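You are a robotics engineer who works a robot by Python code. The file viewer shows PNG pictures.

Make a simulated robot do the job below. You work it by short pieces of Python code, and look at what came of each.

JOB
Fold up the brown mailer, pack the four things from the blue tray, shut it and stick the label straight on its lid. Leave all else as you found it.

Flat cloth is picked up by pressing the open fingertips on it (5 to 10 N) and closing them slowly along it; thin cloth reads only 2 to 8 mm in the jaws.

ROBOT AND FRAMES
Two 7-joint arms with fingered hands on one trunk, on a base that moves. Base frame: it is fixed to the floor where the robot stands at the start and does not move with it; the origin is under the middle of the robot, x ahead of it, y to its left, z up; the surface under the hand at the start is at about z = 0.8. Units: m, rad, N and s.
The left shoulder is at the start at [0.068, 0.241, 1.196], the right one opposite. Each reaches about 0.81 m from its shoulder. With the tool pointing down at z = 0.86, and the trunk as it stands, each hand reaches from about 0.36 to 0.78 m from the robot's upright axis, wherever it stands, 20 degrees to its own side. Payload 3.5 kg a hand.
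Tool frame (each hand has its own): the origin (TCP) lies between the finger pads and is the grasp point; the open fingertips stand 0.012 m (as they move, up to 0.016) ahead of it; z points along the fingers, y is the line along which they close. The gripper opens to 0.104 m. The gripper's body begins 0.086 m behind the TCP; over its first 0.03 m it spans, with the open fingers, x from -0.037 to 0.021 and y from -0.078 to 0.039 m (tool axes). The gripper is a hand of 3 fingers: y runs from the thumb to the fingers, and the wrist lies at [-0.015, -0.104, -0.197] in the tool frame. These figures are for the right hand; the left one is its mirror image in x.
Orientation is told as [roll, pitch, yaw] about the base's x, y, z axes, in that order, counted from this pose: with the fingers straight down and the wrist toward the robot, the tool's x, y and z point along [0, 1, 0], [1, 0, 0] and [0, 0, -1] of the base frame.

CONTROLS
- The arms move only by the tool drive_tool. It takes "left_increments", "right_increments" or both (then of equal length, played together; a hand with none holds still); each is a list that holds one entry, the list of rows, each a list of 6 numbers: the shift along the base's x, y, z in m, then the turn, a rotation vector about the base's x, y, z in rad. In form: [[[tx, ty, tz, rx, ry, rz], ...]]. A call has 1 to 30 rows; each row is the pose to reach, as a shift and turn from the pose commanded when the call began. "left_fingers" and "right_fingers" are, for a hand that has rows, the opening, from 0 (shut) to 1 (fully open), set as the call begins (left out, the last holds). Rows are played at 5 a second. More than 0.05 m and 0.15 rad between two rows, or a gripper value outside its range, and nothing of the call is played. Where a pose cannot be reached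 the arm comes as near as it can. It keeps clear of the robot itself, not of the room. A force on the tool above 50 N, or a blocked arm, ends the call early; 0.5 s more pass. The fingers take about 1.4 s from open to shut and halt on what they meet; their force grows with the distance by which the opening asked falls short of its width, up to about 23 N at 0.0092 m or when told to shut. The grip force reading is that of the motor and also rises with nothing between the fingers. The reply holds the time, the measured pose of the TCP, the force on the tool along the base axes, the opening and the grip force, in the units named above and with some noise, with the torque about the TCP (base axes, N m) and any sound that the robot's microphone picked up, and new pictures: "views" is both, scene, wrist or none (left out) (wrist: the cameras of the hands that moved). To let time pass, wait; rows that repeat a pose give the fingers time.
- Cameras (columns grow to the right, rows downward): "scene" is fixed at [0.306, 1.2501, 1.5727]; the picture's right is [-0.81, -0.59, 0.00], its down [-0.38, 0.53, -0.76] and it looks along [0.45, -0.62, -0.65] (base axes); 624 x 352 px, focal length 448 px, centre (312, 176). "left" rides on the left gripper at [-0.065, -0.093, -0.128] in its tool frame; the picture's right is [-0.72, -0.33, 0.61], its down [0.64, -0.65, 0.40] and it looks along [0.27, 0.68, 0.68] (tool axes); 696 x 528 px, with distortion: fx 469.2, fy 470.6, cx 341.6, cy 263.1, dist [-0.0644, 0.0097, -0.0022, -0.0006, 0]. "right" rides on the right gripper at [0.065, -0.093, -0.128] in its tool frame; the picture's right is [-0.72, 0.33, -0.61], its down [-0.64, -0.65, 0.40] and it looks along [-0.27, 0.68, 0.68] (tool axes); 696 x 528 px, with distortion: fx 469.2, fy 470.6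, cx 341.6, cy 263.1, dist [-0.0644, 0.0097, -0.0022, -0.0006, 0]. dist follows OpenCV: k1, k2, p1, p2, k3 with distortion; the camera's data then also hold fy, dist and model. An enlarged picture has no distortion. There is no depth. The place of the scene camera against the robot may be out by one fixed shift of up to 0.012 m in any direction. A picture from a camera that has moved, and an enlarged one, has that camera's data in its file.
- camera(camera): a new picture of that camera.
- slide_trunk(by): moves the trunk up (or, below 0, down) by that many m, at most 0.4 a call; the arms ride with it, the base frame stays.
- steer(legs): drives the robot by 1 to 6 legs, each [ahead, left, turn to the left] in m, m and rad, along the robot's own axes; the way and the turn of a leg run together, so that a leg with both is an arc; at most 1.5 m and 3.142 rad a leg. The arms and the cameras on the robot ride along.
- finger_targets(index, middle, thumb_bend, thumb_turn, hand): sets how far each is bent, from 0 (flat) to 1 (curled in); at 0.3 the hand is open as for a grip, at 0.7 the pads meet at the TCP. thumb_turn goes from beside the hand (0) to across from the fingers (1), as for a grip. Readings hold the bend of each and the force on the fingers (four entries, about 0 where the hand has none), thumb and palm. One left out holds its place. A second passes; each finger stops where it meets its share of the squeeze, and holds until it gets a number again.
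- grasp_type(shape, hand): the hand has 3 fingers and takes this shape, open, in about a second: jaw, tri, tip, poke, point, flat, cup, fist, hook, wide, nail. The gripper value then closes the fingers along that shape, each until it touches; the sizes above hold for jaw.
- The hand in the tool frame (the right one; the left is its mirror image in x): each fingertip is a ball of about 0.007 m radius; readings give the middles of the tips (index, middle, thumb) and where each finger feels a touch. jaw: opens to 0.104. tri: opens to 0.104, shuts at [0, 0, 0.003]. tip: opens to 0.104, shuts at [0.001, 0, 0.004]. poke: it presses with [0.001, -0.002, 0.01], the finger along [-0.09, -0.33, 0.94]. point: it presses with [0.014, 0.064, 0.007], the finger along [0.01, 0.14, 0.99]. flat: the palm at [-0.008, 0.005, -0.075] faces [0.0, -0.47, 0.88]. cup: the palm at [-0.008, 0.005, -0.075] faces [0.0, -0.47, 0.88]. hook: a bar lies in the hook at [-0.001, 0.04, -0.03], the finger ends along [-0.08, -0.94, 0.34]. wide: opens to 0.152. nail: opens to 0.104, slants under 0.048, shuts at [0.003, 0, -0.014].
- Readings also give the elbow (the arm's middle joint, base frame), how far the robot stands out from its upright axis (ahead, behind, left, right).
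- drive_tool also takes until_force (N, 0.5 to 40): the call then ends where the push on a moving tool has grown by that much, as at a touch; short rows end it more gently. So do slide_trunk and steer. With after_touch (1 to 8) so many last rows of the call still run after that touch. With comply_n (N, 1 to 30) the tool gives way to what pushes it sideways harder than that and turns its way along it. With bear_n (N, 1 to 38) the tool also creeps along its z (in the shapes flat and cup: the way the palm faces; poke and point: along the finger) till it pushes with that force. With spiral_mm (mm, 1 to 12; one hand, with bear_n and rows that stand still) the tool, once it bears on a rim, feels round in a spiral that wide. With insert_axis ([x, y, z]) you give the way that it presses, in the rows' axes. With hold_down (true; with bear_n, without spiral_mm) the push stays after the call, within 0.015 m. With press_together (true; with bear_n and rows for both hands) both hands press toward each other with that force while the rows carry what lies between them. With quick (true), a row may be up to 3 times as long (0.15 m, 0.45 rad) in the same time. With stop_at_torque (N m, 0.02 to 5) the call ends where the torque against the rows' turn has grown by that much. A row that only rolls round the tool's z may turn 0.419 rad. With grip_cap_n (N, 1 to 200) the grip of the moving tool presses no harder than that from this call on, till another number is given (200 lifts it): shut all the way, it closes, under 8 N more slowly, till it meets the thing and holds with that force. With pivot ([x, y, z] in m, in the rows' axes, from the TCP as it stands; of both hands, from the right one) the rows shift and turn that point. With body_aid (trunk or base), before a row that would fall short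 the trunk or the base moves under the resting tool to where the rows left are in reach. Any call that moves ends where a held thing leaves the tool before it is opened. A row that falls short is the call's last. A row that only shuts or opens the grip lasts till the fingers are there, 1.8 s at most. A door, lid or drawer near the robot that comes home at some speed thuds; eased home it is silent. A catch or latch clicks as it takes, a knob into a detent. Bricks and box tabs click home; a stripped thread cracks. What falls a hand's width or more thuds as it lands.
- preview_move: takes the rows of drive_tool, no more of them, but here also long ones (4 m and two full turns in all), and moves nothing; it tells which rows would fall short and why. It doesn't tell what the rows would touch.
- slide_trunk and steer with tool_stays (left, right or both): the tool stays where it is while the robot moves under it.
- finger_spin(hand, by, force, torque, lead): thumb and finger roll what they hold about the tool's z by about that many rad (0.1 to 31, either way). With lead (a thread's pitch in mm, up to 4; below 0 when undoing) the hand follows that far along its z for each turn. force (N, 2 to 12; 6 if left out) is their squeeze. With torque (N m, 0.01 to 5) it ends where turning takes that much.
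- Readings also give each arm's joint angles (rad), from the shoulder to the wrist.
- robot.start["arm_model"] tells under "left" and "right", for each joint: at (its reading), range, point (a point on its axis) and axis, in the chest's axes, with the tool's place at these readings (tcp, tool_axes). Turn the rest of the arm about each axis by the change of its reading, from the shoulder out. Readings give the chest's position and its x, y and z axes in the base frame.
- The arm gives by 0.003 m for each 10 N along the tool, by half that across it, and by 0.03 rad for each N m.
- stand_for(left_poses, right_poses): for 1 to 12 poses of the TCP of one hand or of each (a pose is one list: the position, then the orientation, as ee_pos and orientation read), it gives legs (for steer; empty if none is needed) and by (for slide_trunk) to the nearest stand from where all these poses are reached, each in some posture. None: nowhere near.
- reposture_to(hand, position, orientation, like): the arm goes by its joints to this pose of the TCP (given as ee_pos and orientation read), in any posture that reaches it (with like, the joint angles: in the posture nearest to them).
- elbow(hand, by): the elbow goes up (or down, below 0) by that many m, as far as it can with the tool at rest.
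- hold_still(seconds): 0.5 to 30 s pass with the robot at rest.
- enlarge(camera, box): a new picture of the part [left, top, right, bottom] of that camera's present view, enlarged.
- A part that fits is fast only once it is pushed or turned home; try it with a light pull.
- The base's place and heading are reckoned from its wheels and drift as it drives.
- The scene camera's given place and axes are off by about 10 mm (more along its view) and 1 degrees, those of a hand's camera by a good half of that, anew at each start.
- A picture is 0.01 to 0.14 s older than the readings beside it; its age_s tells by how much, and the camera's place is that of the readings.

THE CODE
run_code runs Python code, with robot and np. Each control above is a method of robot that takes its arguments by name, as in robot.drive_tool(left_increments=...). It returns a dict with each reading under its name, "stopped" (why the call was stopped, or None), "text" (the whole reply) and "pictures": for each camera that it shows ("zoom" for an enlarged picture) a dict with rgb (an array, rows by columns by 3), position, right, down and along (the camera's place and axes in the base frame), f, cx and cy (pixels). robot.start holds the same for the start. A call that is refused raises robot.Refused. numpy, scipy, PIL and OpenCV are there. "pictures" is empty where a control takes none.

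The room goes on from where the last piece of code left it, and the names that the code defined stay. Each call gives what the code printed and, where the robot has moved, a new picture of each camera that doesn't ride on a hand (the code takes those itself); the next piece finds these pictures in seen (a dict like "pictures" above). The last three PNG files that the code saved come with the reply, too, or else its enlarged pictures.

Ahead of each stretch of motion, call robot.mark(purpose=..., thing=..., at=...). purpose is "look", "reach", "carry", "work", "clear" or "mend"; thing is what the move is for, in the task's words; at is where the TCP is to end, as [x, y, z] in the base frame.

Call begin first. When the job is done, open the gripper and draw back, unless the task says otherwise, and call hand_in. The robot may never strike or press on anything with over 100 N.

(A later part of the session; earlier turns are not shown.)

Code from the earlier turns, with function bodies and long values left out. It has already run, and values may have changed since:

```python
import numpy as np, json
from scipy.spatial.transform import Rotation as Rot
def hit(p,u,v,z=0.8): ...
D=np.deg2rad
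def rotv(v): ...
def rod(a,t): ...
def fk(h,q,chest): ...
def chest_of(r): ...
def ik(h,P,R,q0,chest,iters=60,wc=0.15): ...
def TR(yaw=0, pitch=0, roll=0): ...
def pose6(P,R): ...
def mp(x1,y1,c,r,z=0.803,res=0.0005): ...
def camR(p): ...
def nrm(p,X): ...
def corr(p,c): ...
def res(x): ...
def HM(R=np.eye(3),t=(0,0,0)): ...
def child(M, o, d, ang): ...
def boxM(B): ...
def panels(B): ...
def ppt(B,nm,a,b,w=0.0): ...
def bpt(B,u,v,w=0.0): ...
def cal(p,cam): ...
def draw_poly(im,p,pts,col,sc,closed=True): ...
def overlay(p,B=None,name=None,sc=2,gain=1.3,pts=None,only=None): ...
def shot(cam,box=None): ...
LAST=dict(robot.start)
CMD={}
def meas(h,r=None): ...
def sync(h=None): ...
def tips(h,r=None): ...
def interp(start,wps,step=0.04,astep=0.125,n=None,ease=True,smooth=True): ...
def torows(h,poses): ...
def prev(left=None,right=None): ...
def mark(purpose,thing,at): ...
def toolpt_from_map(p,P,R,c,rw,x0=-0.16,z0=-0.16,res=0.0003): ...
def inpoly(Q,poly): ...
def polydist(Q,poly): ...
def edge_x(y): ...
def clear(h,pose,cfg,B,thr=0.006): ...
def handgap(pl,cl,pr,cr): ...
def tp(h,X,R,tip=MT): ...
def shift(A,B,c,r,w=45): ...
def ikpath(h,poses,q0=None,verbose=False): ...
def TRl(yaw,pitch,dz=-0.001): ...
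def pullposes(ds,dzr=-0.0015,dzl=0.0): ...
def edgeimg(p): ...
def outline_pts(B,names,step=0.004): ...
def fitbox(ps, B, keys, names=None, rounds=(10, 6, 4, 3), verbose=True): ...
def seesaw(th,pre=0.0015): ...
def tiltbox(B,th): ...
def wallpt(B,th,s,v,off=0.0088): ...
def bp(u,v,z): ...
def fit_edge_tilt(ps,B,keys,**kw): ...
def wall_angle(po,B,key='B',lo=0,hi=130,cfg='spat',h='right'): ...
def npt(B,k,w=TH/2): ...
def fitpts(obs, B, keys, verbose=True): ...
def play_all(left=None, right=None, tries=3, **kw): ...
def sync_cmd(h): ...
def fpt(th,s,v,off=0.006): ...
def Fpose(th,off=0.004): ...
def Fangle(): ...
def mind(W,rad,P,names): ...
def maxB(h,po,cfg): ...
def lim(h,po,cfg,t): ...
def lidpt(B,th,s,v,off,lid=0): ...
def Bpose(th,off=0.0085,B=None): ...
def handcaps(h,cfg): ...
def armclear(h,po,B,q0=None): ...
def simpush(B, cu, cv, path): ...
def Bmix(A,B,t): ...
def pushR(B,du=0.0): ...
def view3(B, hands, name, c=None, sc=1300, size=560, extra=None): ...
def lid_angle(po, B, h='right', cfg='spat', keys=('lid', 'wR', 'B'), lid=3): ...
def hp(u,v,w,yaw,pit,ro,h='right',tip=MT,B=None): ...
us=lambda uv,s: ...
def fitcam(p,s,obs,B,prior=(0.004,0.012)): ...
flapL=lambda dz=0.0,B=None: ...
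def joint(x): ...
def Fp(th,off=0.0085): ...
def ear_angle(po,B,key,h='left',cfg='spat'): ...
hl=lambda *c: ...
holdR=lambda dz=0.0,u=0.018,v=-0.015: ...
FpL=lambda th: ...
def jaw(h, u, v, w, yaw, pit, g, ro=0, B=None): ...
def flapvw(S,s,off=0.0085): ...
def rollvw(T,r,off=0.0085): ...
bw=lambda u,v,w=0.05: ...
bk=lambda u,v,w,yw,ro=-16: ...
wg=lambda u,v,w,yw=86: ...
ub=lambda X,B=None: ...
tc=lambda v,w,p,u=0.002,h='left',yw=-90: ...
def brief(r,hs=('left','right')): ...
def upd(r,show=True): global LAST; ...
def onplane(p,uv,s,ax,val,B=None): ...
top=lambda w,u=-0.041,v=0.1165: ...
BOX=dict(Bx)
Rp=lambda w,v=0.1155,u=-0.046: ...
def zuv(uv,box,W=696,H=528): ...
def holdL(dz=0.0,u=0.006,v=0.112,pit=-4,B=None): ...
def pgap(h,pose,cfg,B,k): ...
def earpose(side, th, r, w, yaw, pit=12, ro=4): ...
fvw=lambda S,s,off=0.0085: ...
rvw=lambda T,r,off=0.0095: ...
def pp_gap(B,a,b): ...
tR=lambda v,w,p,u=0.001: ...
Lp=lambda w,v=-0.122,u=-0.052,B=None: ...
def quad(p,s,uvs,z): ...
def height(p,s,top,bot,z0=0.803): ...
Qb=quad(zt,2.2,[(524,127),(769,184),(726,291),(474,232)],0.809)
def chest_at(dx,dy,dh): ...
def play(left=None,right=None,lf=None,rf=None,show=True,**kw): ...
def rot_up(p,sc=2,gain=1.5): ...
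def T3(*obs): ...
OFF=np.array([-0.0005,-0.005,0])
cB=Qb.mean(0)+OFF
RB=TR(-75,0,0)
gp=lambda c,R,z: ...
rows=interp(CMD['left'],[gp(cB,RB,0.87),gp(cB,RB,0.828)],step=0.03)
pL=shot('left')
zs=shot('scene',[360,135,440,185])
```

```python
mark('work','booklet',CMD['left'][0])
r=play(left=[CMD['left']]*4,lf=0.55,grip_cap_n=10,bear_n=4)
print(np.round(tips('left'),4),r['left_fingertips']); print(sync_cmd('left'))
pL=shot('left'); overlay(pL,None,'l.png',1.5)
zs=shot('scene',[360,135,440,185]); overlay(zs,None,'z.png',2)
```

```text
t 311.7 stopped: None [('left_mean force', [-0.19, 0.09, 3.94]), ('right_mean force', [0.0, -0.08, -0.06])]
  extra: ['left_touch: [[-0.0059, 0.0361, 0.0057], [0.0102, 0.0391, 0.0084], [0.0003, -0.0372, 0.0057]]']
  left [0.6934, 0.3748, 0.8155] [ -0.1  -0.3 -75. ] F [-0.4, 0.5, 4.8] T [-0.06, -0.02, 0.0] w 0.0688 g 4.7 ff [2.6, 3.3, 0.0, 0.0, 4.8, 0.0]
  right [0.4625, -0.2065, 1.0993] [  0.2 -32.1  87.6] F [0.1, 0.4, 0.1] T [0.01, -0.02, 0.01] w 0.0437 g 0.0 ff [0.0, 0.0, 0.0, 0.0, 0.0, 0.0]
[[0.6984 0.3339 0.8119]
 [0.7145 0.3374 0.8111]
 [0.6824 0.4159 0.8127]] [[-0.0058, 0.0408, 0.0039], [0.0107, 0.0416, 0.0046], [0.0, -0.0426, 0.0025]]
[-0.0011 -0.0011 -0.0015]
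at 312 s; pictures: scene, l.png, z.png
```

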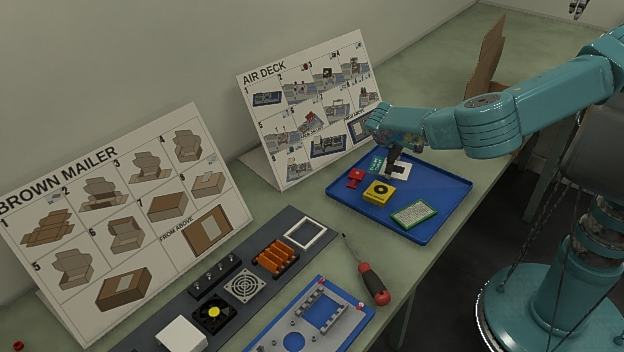

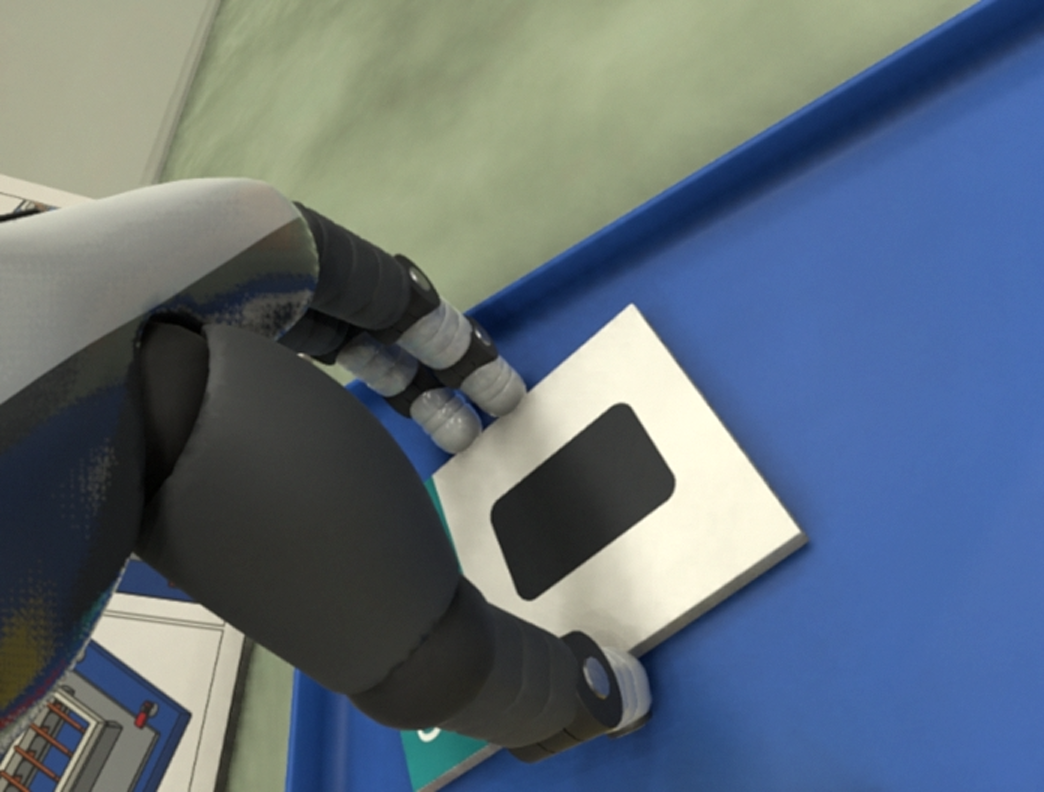

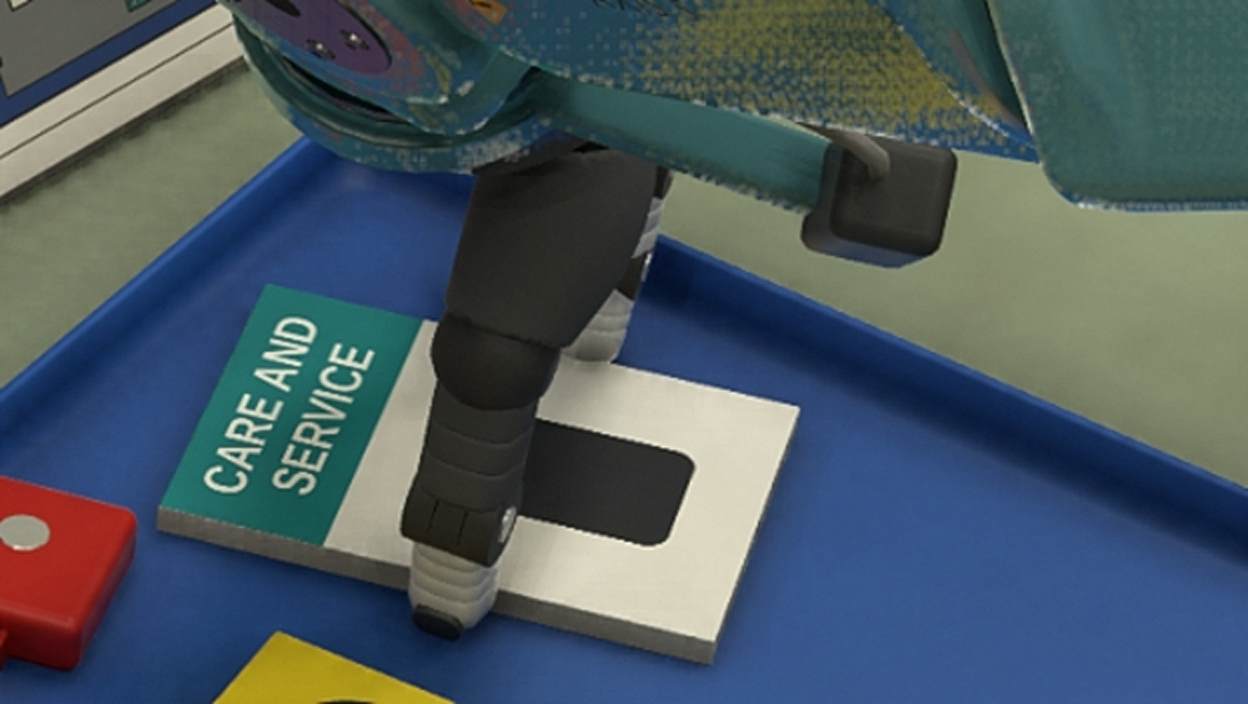

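```python
P,R=CMD['left']
mark('carry','booklet',bpt(BOX,0.005,-0.033,0.016))
r=play(left=[(P+[0,0,dz],R) for dz in (0.003,0.009,0.018,0.032,0.05)])
pL=shot('left'); overlay(pL,None,'l.png',1.5); print(r['left_fingertips'])
```

```text
t 312.9 stopped: stopped in row 4 (left hand): the held thing left the tool; the commanded pose is now the measured one []
  extra: ['stopped in row 4 (left hand): the held thing left the tool; the commanded pose is now the measured one']
  left [0.6914, 0.3761, 0.8259] [ -0.3  -0.1 -74.9] F [-0.1, 0.0, 0.1] T [0.0, 0.02, 0.02] w 0.0476 g 9.4 ff [0.0, 0.0, 0.0, 0.1, 0.0, 0.0]
  right [0.4632, -0.2063, 1.0993] [  0.3 -32.1  87.6] F [0.1, 1.1, 0.5] T [-0.01, 0.02, 0.02] w 0.0437 g 0.0 ff [0.1, 0.0, 0.1, 0.0, 0.0, 0.1]
[[-0.0049, 0.0296, 0.0036], [0.0103, 0.0332, 0.0037], [-0.0004, -0.0278, 0.003]]
at 313 s; pictures: scene, l.png
```

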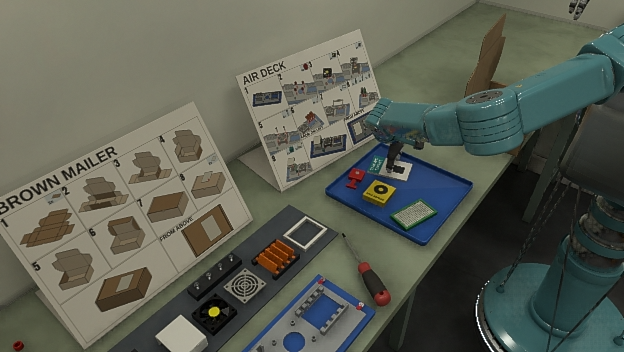

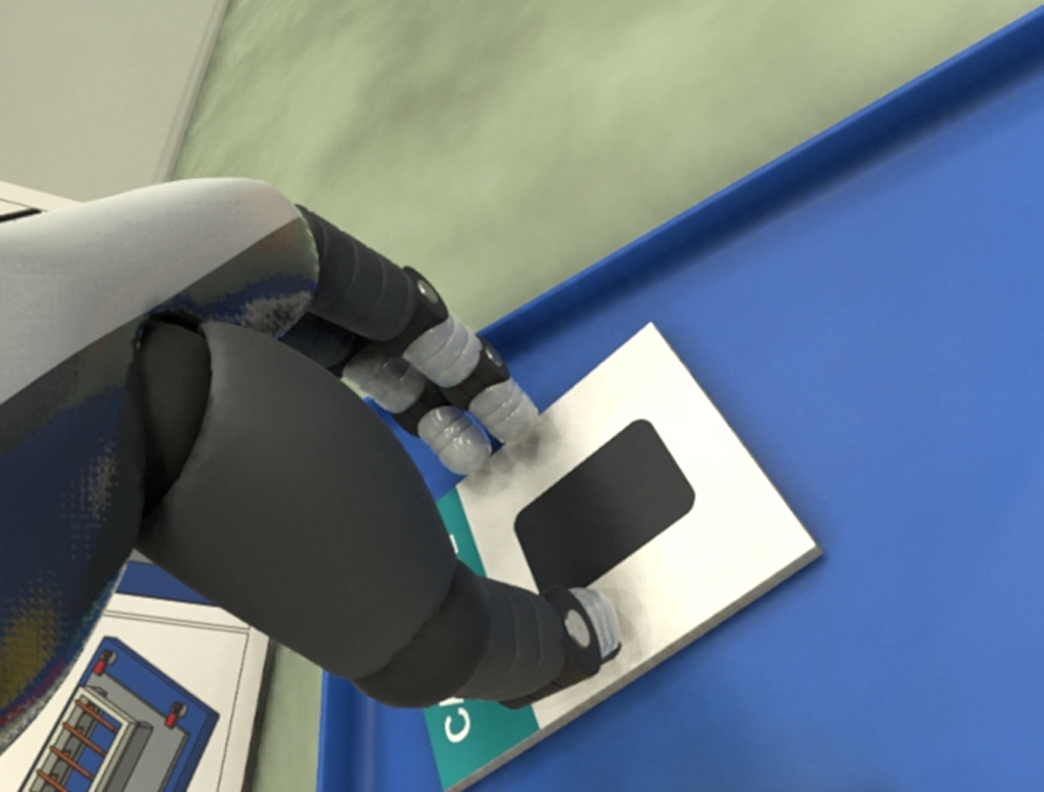

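```python
sync_cmd('left')
RB2=TR(-75,1.2,0); RB2=RB2@Rot.from_euler('y',D(-1.5)).as_matrix()
print(np.round(RB2@np.array([[-0.0058,0.041,0.0037],[0.0107,0.041,0.0043],[0,-0.0426,0.0025]]).T,4)[2])
cB2=np.array([0.6945,0.3755])
g2=lambda z:(np.array([cB2[0],cB2[1],z])-RB2@[0.0015,0,0],RB2)
mark('mend','booklet',g2(0.813)[0])
r=play(left=[g2(0.826),g2(0.826),g2(0.824),g2(0.820),g2(0.8165)],lf=0.80,grip_cap_n=200,show=False)
r=play(left=[g2(0.8155)]*6,bear_n=12)
print(np.round(tips('left'),4),r['left_fingertips']); print(sync_cmd('left'))
```

```text
[-0.0027 -0.0037 -0.0034]
t 316.2 stopped: None [('left_mean force', [-1.44, 0.77, 12.51]), ('right_mean force', [-0.1, -0.11, 0.09])]
  extra: ['left_touch: [-, [0.0123, 0.0487, 0.0119], [-0.0023, -0.0565, 0.0111]]']
  left [0.6931, 0.3752, 0.8151] [ -1.   -1.2 -75. ] F [-2.9, 1.9, 13.7] T [0.01, -0.08, 0.0] w 0.0837 g 0.1 ff [0.0, 7.6, 0.0, 0.0, 5.7, 0.0]
  right [0.4611, -0.2059, 1.1007] [  0.2 -32.1  87.6] F [-0.4, 0.6, -0.1] T [0.02, 0.01, 0.03] w 0.0437 g 0.0 ff [0.0, 0.0, 0.0, 0.1, 0.1, 0.0]
[[0.6998 0.3265 0.8133]
 [0.7167 0.3321 0.8117]
 [0.6798 0.4247 0.8112]] [[-0.0061, 0.0487, 0.0029], [0.0117, 0.0477, 0.0042], [0.0, -0.0513, 0.0028]]
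[-0.0001 -0.0011 -0.0061]
at 316 s; pictures: scene
```

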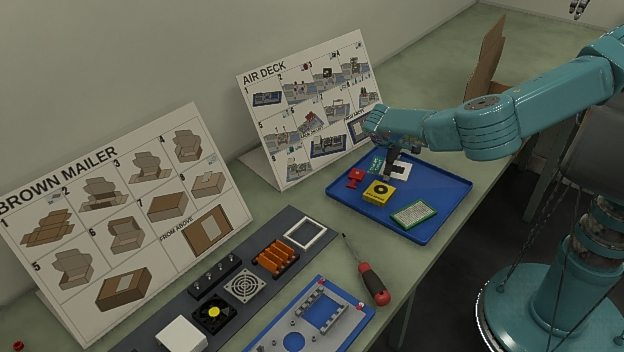

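```python
RB3=TR(-75,1.2,0)@Rot.from_euler('y',D(3.5)).as_matrix()
print(np.round(RB3@np.array([[-0.0058,0.041,0.0035],[0.0107,0.041,0.0043],[0,-0.0426,0.0027]]).T,4)[2])
P=CMD['left'][0]+[0,0,-0.0004]
r=play(left=[(P,RB3)]*7,lf=0.55,grip_cap_n=10,bear_n=11)
print(np.round(tips('left'),4),r['left_fingertips']); print(sync_cmd('left'))
zs=shot('scene',[375,150,415,180]); overlay(zs,None,'z.png',2)
```

```text
[-0.003  -0.0028 -0.0036]
t 317.8 stopped: None [('left_mean force', [-0.92, 1.15, 11.17]), ('right_mean force', [0.27, 0.02, 0.13])]
  extra: ['left_touch: [[-0.007, 0.0349, 0.0075], [0.0114, 0.035, 0.0075], [-0.0019, -0.046, 0.0083]]']
  left [0.694, 0.3752, 0.815] [  3.6  -0.9 -74.9] F [-1.1, 0.9, 10.6] T [0.34, 0.11, 0.0] w 0.0664 g 4.9 ff [4.3, 1.2, 0.0, 0.1, 12.1, 0.0]
  right [0.4615, -0.2059, 1.1008] [  0.2 -32.1  87.6] F [-0.1, -0.3, 0.5] T [0.02, -0.02, -0.04] w 0.0437 g 0.0 ff [0.0, 0.0, 0.1, 0.0, 0.1, 0.0]
[[0.6985 0.3358 0.8118]
 [0.7153 0.3386 0.8123]
 [0.6828 0.4184 0.8119]] [[-0.0061, 0.0392, 0.0034], [0.0108, 0.0408, 0.004], [0.0003, -0.0447, 0.0025]]
[-0.0009 -0.0002 -0.0048]
at 318 s; pictures: scene, z.png
```

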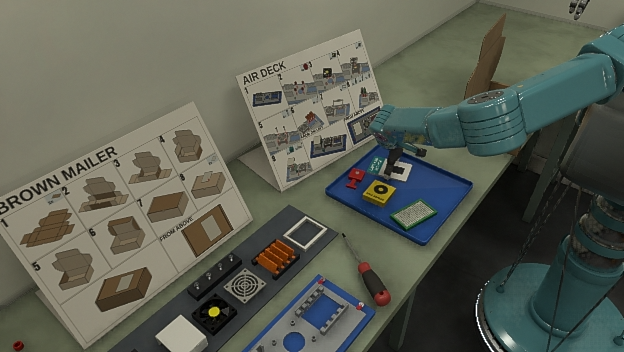

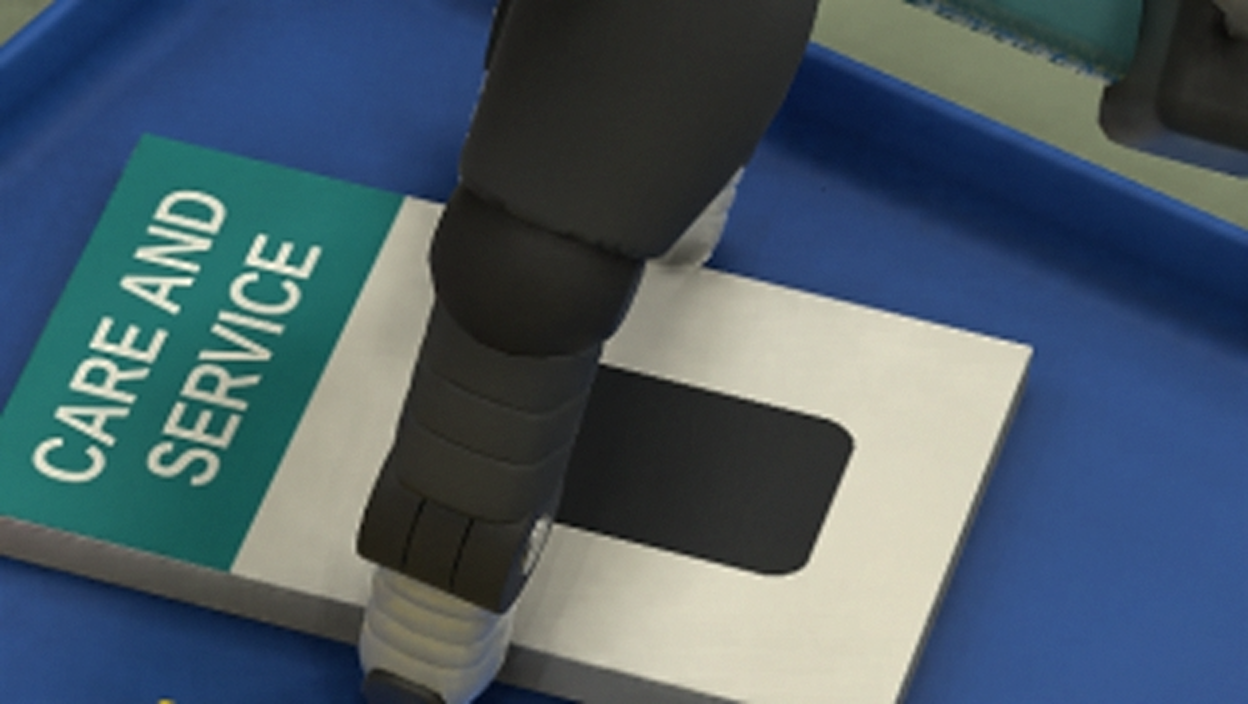

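```python
P,R=CMD['left']; d=np.array([-0.966,-0.259,0])
rows=[(P+[0,0,0.0038],R),(P+[0,0,0.0042]+d*0.007,R),(P+[0,0,0.0042]+d*0.015,R),(P+[0,0,0.0042]+d*0.021,R)]
mark('mend','booklet',rows[-1][0])
r=play(left=rows,grip_cap_n=6); print(np.round(tips('left'),4))
pL=shot('left'); overlay(pL,None,'l.png',1.5)
zs=shot('scene',[360,135,440,185]); overlay(zs,None,'z.png',2)
```

```text
t 319.0 stopped: None []
  extra: ['left_touch: [[-0.0062, 0.0371, 0.0087], [0.0113, 0.0377, 0.0092], [-0.0003, -0.0371, 0.0063]]']
  left [0.6736, 0.368, 0.8179] [  3.4  -1.6 -74.9] F [1.4, -0.2, 6.7] T [-0.1, -0.02, 0.0] w 0.068 g 4.7 ff [4.5, 1.6, 0.0, 0.1, 4.8, 0.0]
  right [0.4632, -0.206, 1.0997] [  0.2 -32.1  87.6] F [-0.5, -0.4, -0.1] T [-0.02, 0.0, 0.01] w 0.0437 g 0.1 ff [0.0, 0.0, 0.1, 0.1, 0.0, 0.1]
[[0.6789 0.3268 0.8136]
 [0.6949 0.3314 0.8157]
 [0.6627 0.4081 0.8134]]
at 319 s; pictures: scene, l.png, z.png
```

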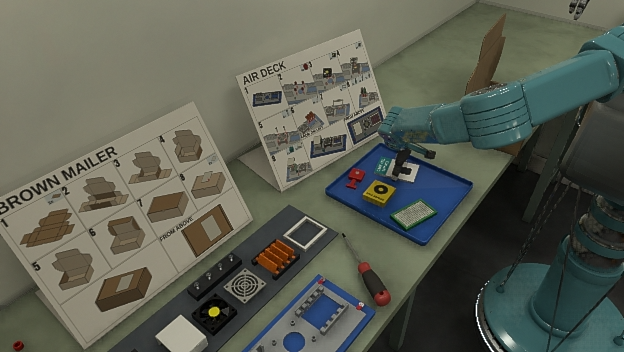

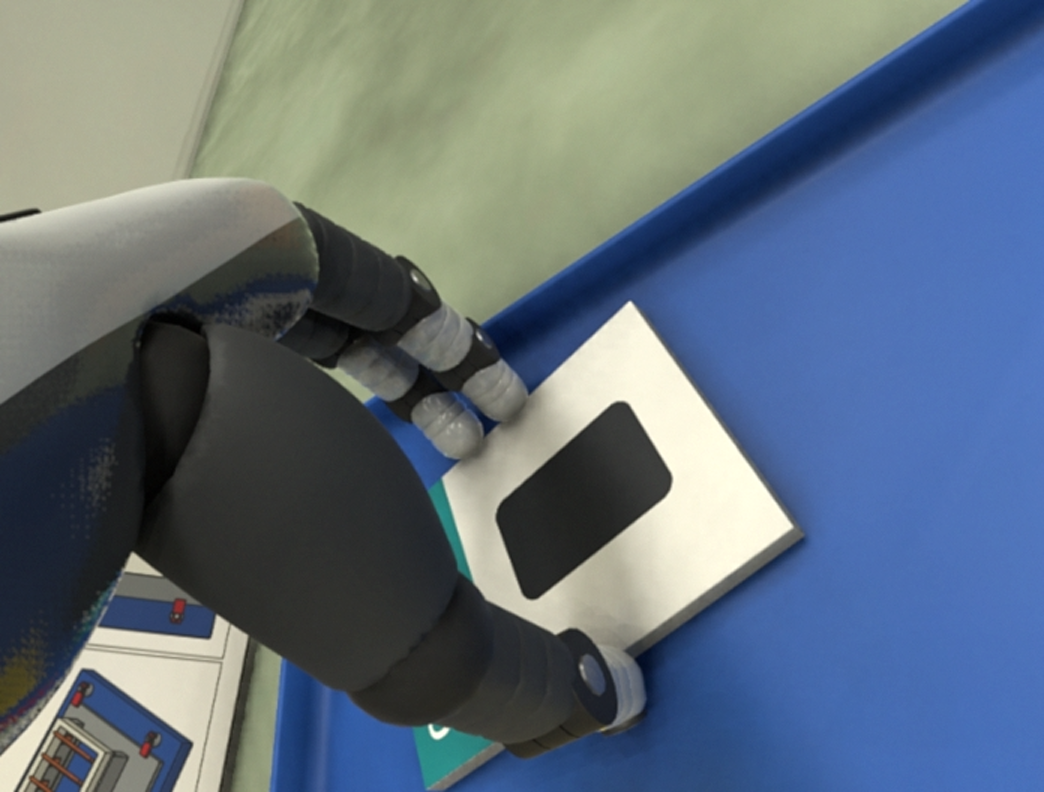

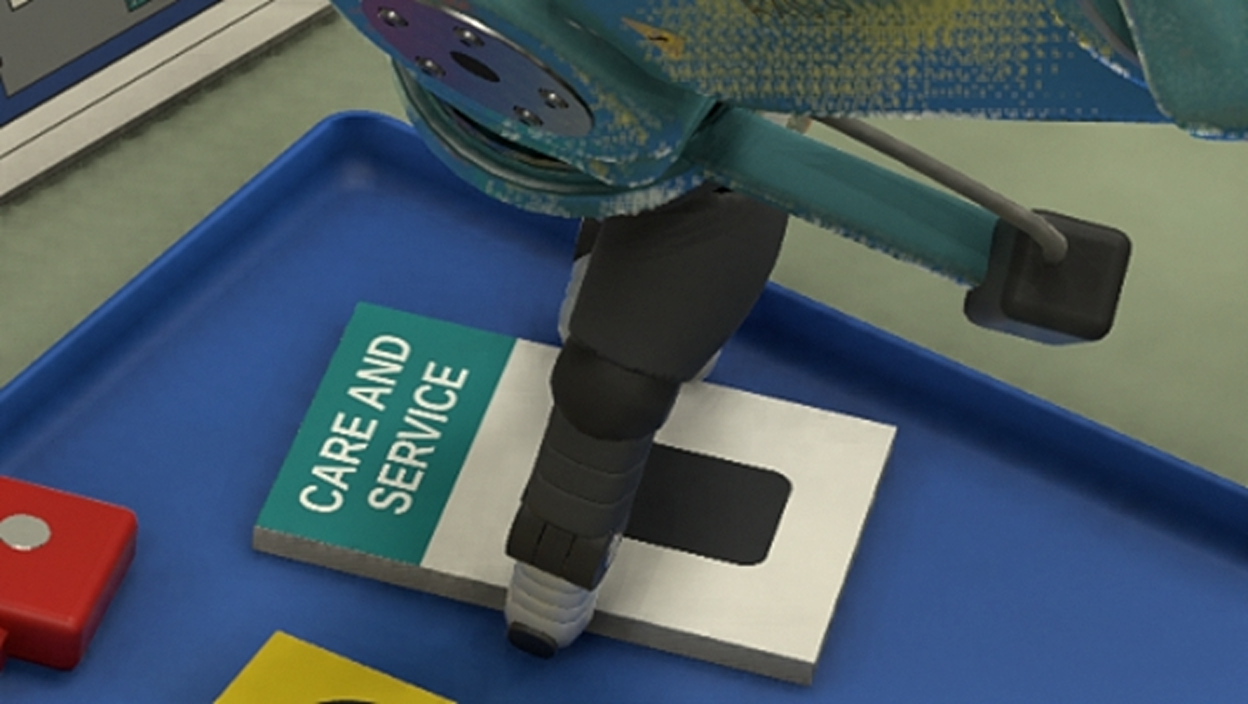

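```python
Qb=quad(zs,2,[(359,302),(896,426),(816,664),(253,525)],0.809)
print(np.round([hit(pL,*us(uv,1.5),0.809) for uv in [(631,301),(800,528)]],4))
cB=np.array([0.6745,0.3690]); 
RW=lambda yw,pit=0.5,ro=5: TR(yw,pit,0)@Rot.from_euler('y',D(ro)).as_matrix()
gw=lambda z,R=RW(14.5):(np.array([cB[0],cB[1],z])-R@[0.0010,0,0],R)
P,R=CMD['left']
rows=[(P+[0,0,0.003],R)]+interp((P+[0,0,0.003],R),[(P+[0,0,0.018],TR(-66,1,0)),gw(0.848,RW(-30,0.5,3)),gw(0.845)],astep=0.13)
prev(left=rows+[gw(0.815)])
r=play(left=rows,lf=0.9,grip_cap_n=200,show=False)
r=upd(robot.grasp_type(shape='wide',hand='left')); print(r['left_fingertips'],r['left_bend'])
pL=shot('left'); overlay(pL,None,'l.png',1.5,pts=list(tips('left')))
```

```text
c [0.6762 0.3751 0.809 ] sides [0.1057, 0.0745, 0.1067, 0.0738] dirs [-164.9, 105.2, 14.7, -75.5]
[[0.6341 0.3192 0.809 ]
 [0.615  0.3916 0.809 ]]
every row is in reach
left fingertips at the last pose, as now bent (base frame): [[0.715, 0.372, 0.811], [0.711, 0.388, 0.812], [0.634, 0.357, 0.812]]
t 323.4 stopped: None []
  left [0.6754, 0.3678, 0.8453] [ 4.5 -0.1 14.3] F [-0.2, 0.1, 0.9] T [0.03, 0.01, 0.02] w 0.1498 g 0.1 ff [0.0, 0.0, 0.0, 0.0, 0.0, 0.0]
  right [0.4635, -0.2058, 1.0996] [  0.3 -32.1  87.6] F [0.2, 0.5, 0.4] T [-0.01, -0.01, 0.01] w 0.0437 g 0.1 ff [0.0, 0.0, 0.0, 0.1, 0.1, 0.0]
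[[-0.0056, 0.0811, -0.0131], [0.0107, 0.0791, -0.0114], [0.0012, -0.0825, -0.0133]] [0.15, 0.18, 0.0, 1.0]
at 323 s; pictures: scene, l.png
```

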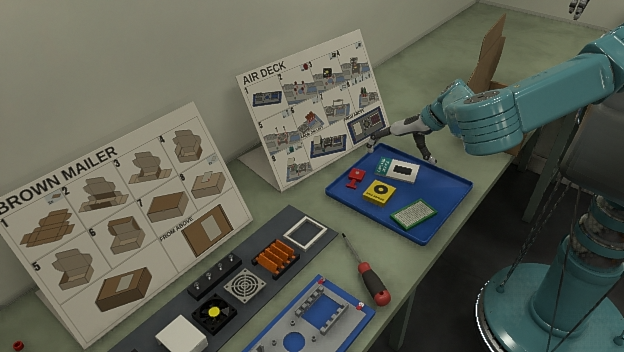

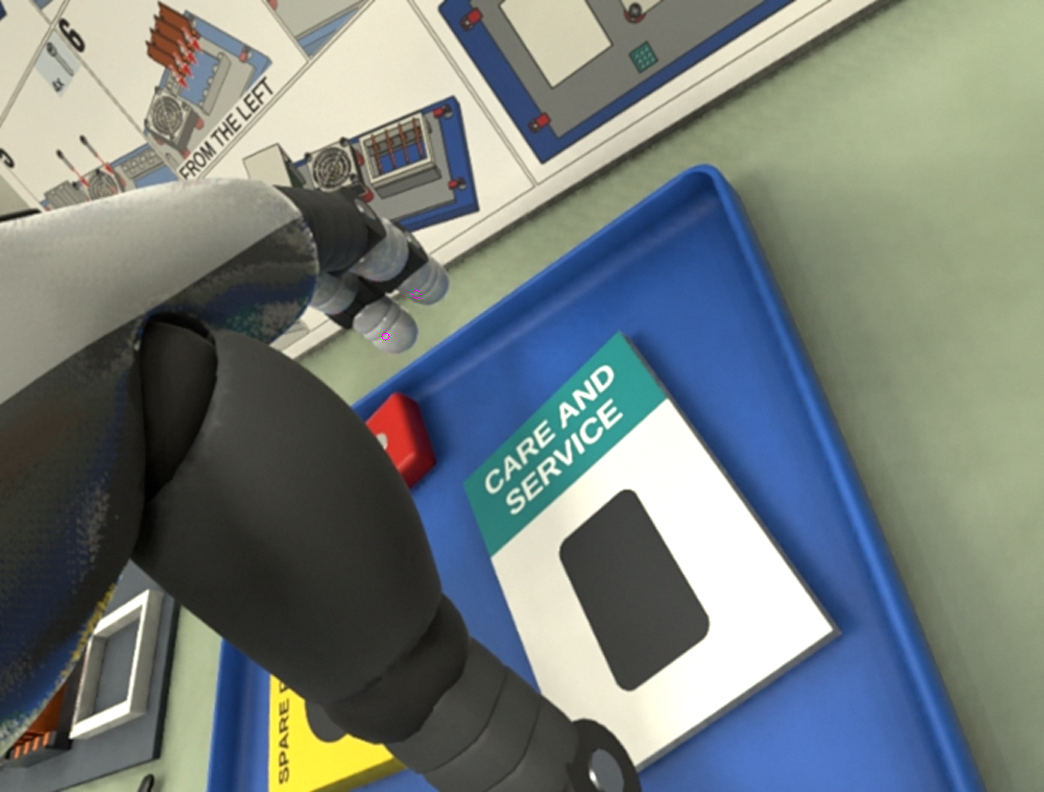

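```python
X=np.array([hit(pL,*us(uv,1.5),0.809) for uv in [(620,331),(464,483),(836,629)]]); print(np.round(X,4)); c=(X[1]+X[2])/2; print(c)
cB=(c[:2]+np.array([0.6745,0.3690]))/2; print(cB)
rows=[gw(0.842),gw(0.835),gw(0.826),gw(0.819)]
mark('reach','booklet',gw(0.812)[0])
r=play(left=rows,lf=0.79,show=False); print(r['left_fingertips'],r['left_gripper_width'],np.round(tips('left'),4))
r=play(left=[gw(0.8155)]+[gw(0.8135)]*6,bear_n=6)
print(np.round(tips('left'),4),r['left_fingertips']); print(sync_cmd('left'))
zs=shot('scene',[360,135,440,185]); overlay(zs,None,'z.png',2); pL=shot('left'); overlay(pL,None,'l.png',1.5)
```

```text
[[0.742  0.3445 0.809 ]
 [0.7234 0.4163 0.809 ]
 [0.6397 0.3175 0.809 ]]
[0.6815 0.3669 0.809 ]
[0.678 0.368]
[[-0.0064, 0.064, -0.0004], [0.0112, 0.0654, -0.0001], [0.0001, -0.065, -0.0019]] 0.122 [[0.7421 0.3771 0.8189]
 [0.7391 0.3945 0.82  ]
 [0.6155 0.3514 0.8207]]
t 326.6 stopped: None [('left_mean force', [-1.19, -0.34, 5.36]), ('right_mean force', [-0.02, -0.18, 0.13])]
  extra: ['left_touch: [-, [0.007, 0.0699, 0.0067], -]']
  left [0.6767, 0.3664, 0.8092] [ 4.6 -0.9 14.3] F [-2.9, -0.7, 6.5] T [0.15, -0.37, 0.05] w 0.1221 g 5.4 ff [0.1, 5.7, 0.0, 0.0, 0.1, 0.0]
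  right [0.4629, -0.206, 1.0996] [  0.2 -32.1  87.6] F [0.2, -0.1, 1.2] T [-0.02, -0.02, 0.01] w 0.0437 g 0.0 ff [0.1, 0.0, 0.1, 0.1, 0.0, 0.0]
[[0.7422 0.3765 0.8122]
 [0.7388 0.3937 0.8122]
 [0.6126 0.3489 0.8128]] [[-0.0062, 0.066, -0.0025], [0.0112, 0.067, -0.0011], [-0.0007, -0.0664, -0.0047]]
[ 0.0007  0.001  -0.0034]
at 327 s; pictures: scene, z.png, l.png
```

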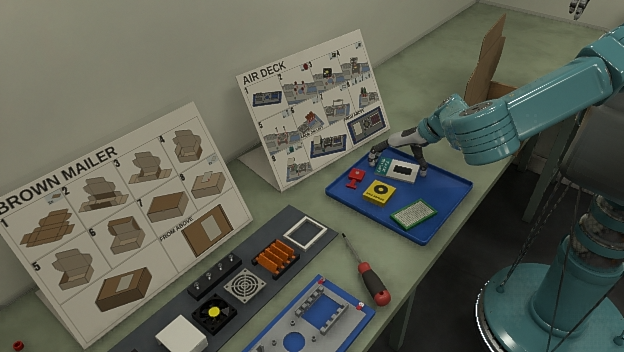

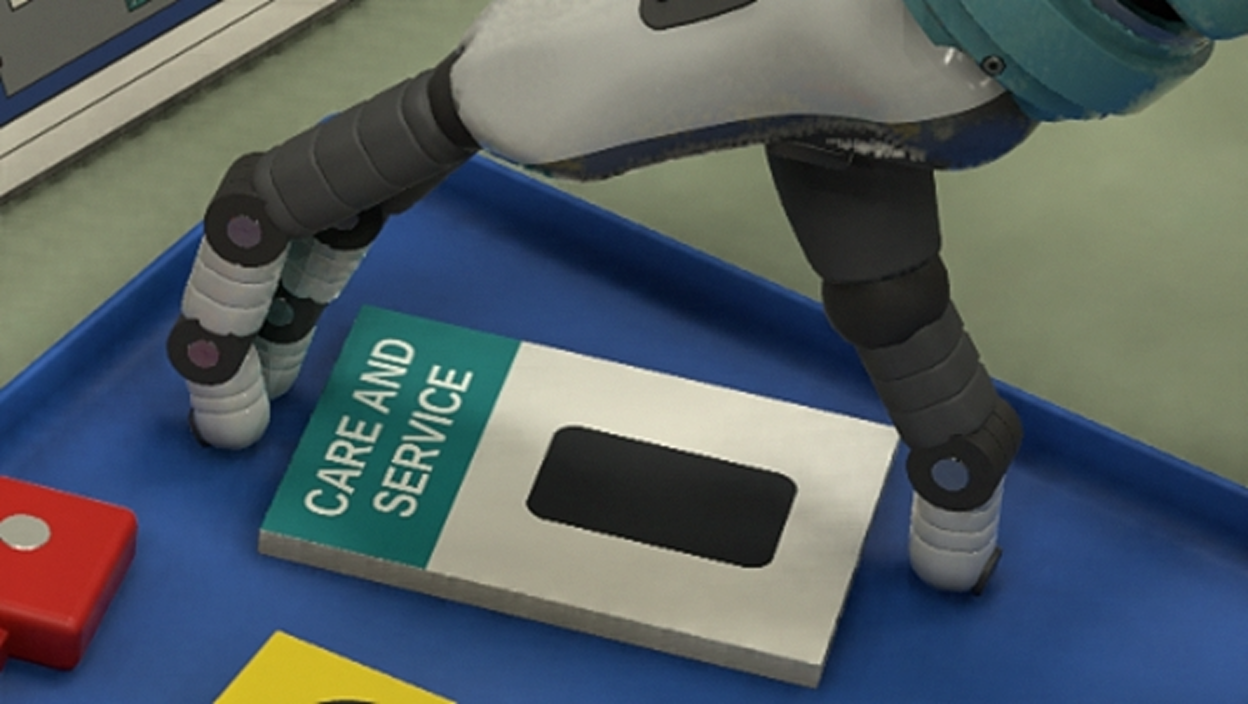

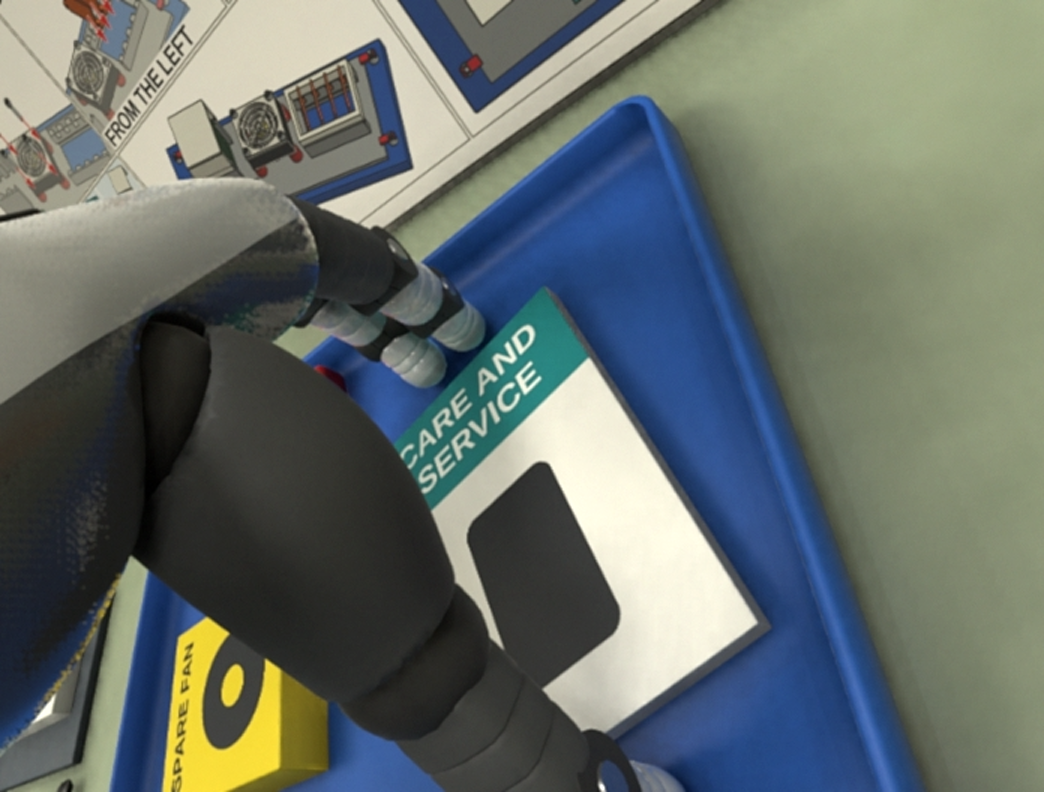

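```python
R4=RW(14.5,1.2,6.5); P=CMD['left'][0]+[0,0.001,0.0005]
mark('work','booklet',P)
r=play(left=[(P,R4)]*9,lf=0.58,grip_cap_n=9,bear_n=8)
print(np.round(tips('left'),4),r['left_fingertips']); print(sync_cmd('left'))
zs=shot('scene',[370,145,430,180]); overlay(zs,None,'z.png',2)
```

```text
t 328.9 stopped: None [('left_mean force', [-1.79, -1.24, 9.46]), ('right_mean force', [-0.07, 0.09, 0.13])]
  extra: ['left_touch: [[-0.0061, 0.0519, 0.0024], [0.0074, 0.0611, 0.0108], [-0.0022, -0.0607, 0.0049]]']
  left [0.6779, 0.3671, 0.8136] [ 6.7 -0.9 14.8] F [-1.2, -1.5, 8.7] T [-0.04, 0.23, -0.01] w 0.1104 g 9.0 ff [2.8, 2.3, 0.0, 0.1, 8.2, 0.0]
  right [0.4629, -0.2062, 1.0997] [  0.2 -32.1  87.6] F [0.0, 0.0, 0.2] T [-0.01, -0.01, 0.01] w 0.0437 g 0.1 ff [0.0, 0.1, 0.1, 0.0, 0.0, 0.1]
[[0.7339 0.3763 0.8117]
 [0.7339 0.3928 0.8129]
 [0.6201 0.353  0.8118]] [[-0.0057, 0.0565, 0.0022], [0.0103, 0.0607, 0.0029], [0.001, -0.0595, 0.001]]
[ 0.0003  0.001  -0.0053]
at 329 s; pictures: scene, z.png
```

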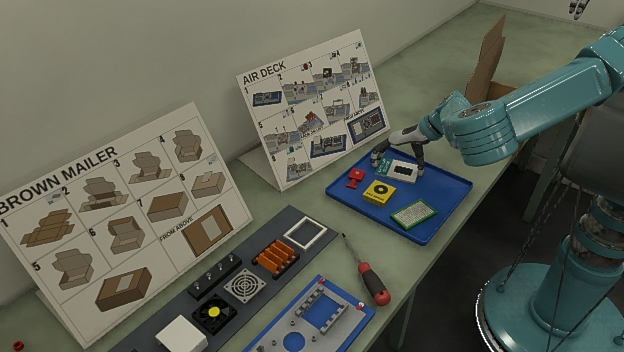

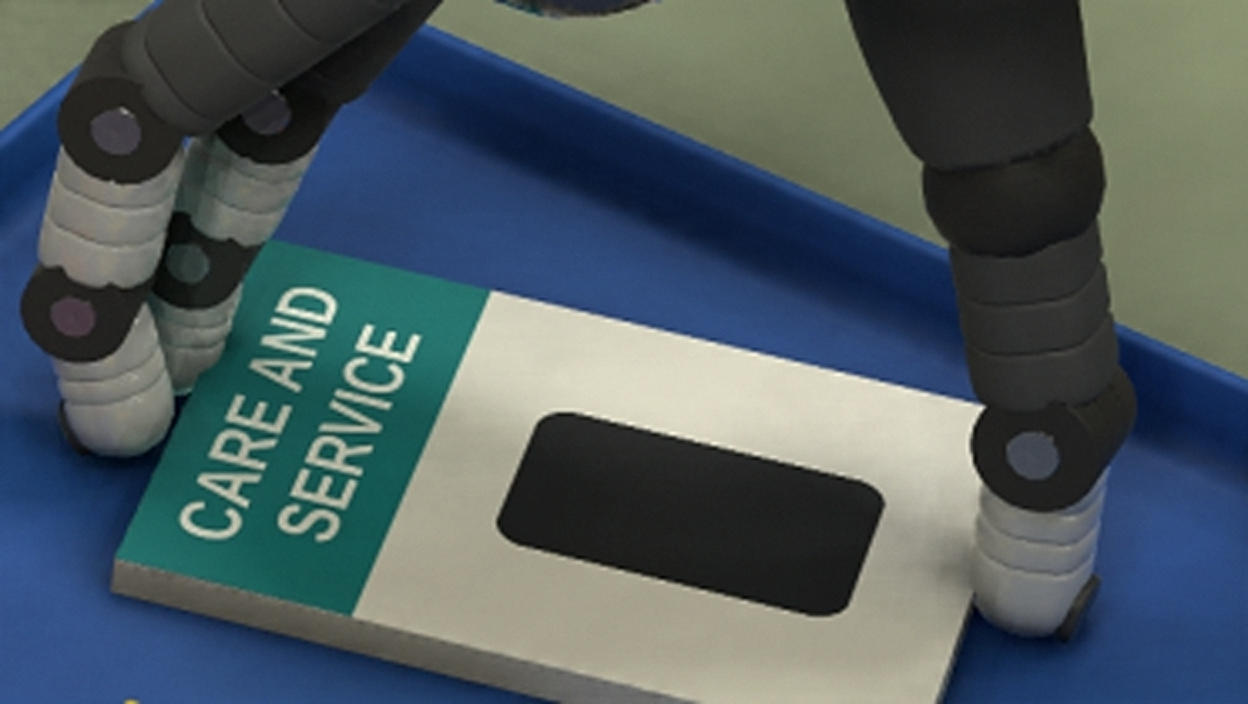

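```python
P,R=CMD['left']
mark('carry','booklet',bpt(BOX,0.005,-0.02,0.016))
r=play(left=[(P+[0,0,dz],R) for dz in (0.002,0.004,0.0055,0.0075,0.011,0.016,0.022)])
print(np.round(tips('left'),4),r['left_fingertips'])
zs=shot('scene',[370,135,430,180]); overlay(zs,None,'z.png',2); pL=shot('left'); overlay(pL,None,'l.png',1.5)
```

```text
t 330.7 stopped: None []
  extra: ['left_touch: [[-0.006, 0.0475, 0.0063], [0.0108, 0.0469, 0.0071], [0.0002, -0.047, 0.0063]]']
  left [0.6775, 0.3678, 0.8314] [ 6.6 -1.2 14.8] F [-0.2, -0.4, 2.1] T [-0.02, 0.01, -0.02] w 0.0942 g 4.8 ff [2.2, 0.4, 0.1, 0.1, 2.8, 0.0]
  right [0.4635, -0.2059, 1.0995] [  0.3 -32.1  87.6] F [-0.3, 0.0, -0.2] T [-0.05, 0.03, 0.01] w 0.0437 g 0.1 ff [0.0, 0.0, 0.0, 0.0, 0.1, 0.0]
[[0.7304 0.3758 0.8289]
 [0.7255 0.3927 0.8301]
 [0.6265 0.3546 0.8268]] [[-0.0062, 0.0531, 0.0029], [0.0114, 0.0527, 0.0038], [-0.0001, -0.0528, 0.0035]]
at 331 s; pictures: scene, z.png, l.png
```

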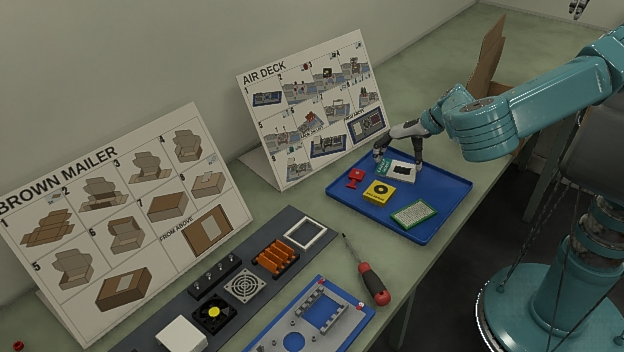

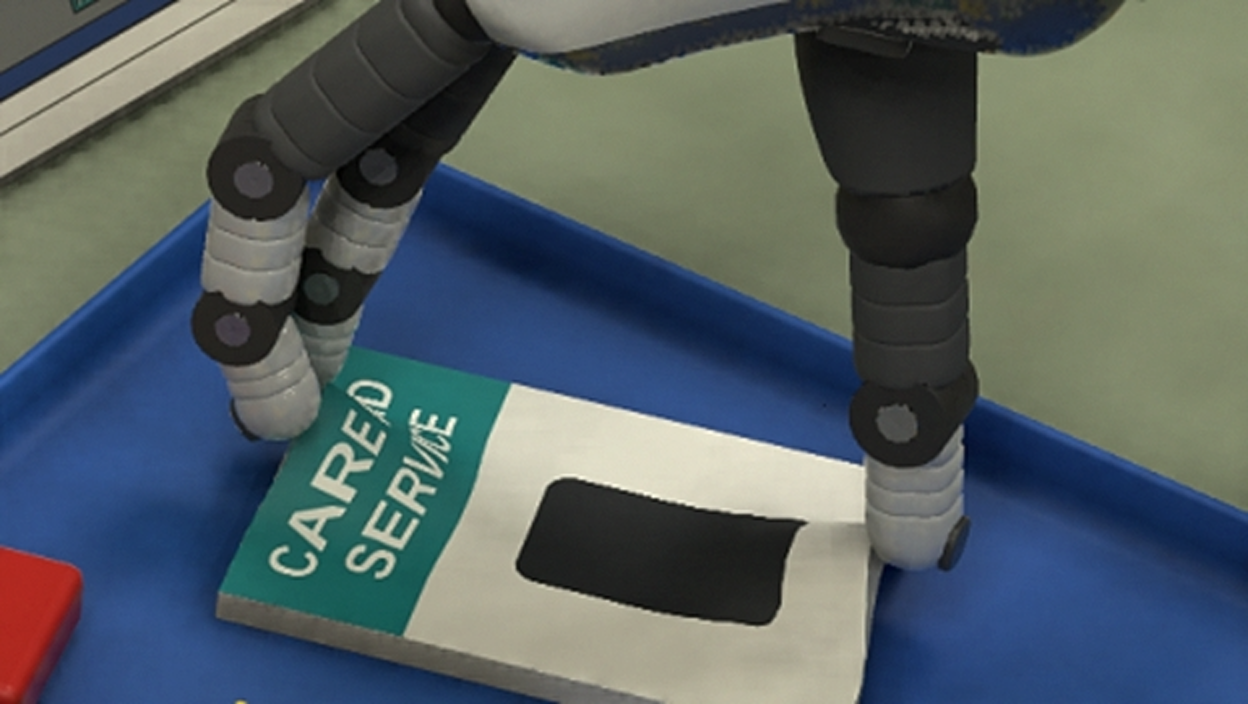

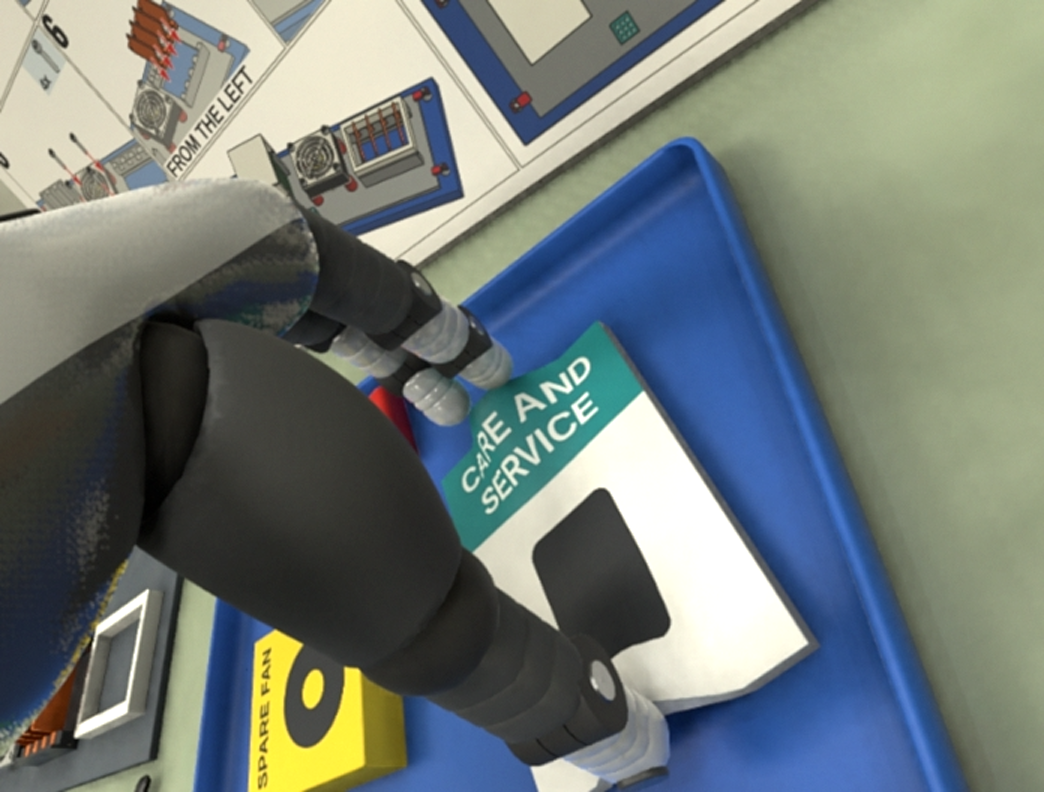

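```python
T3((zs,2,(217,595)),(pL,1.5,(443,481))); T3((zs,2,(352,349)),(pL,1.5,(602,322)))
zs=shot('scene',[365,130,435,190]); overlay(zs,None,'z.png',2); pL=shot('left'); overlay(pL,None,'l.png',1.5)
zr=shot('right',[255,290,335,370]); overlay(zr,None,'r.png',1.5)
print(pL['raw'].get('age_s'),zs['raw'].get('age_s'))
```

```text
[0.7216 0.4194 0.8042] [0.0026 0.0026]
[0.7377 0.3457 0.8044] [0.0031 0.0031]
0.078 0.083
at 331 s; pictures: z.png, l.png, r.png
```

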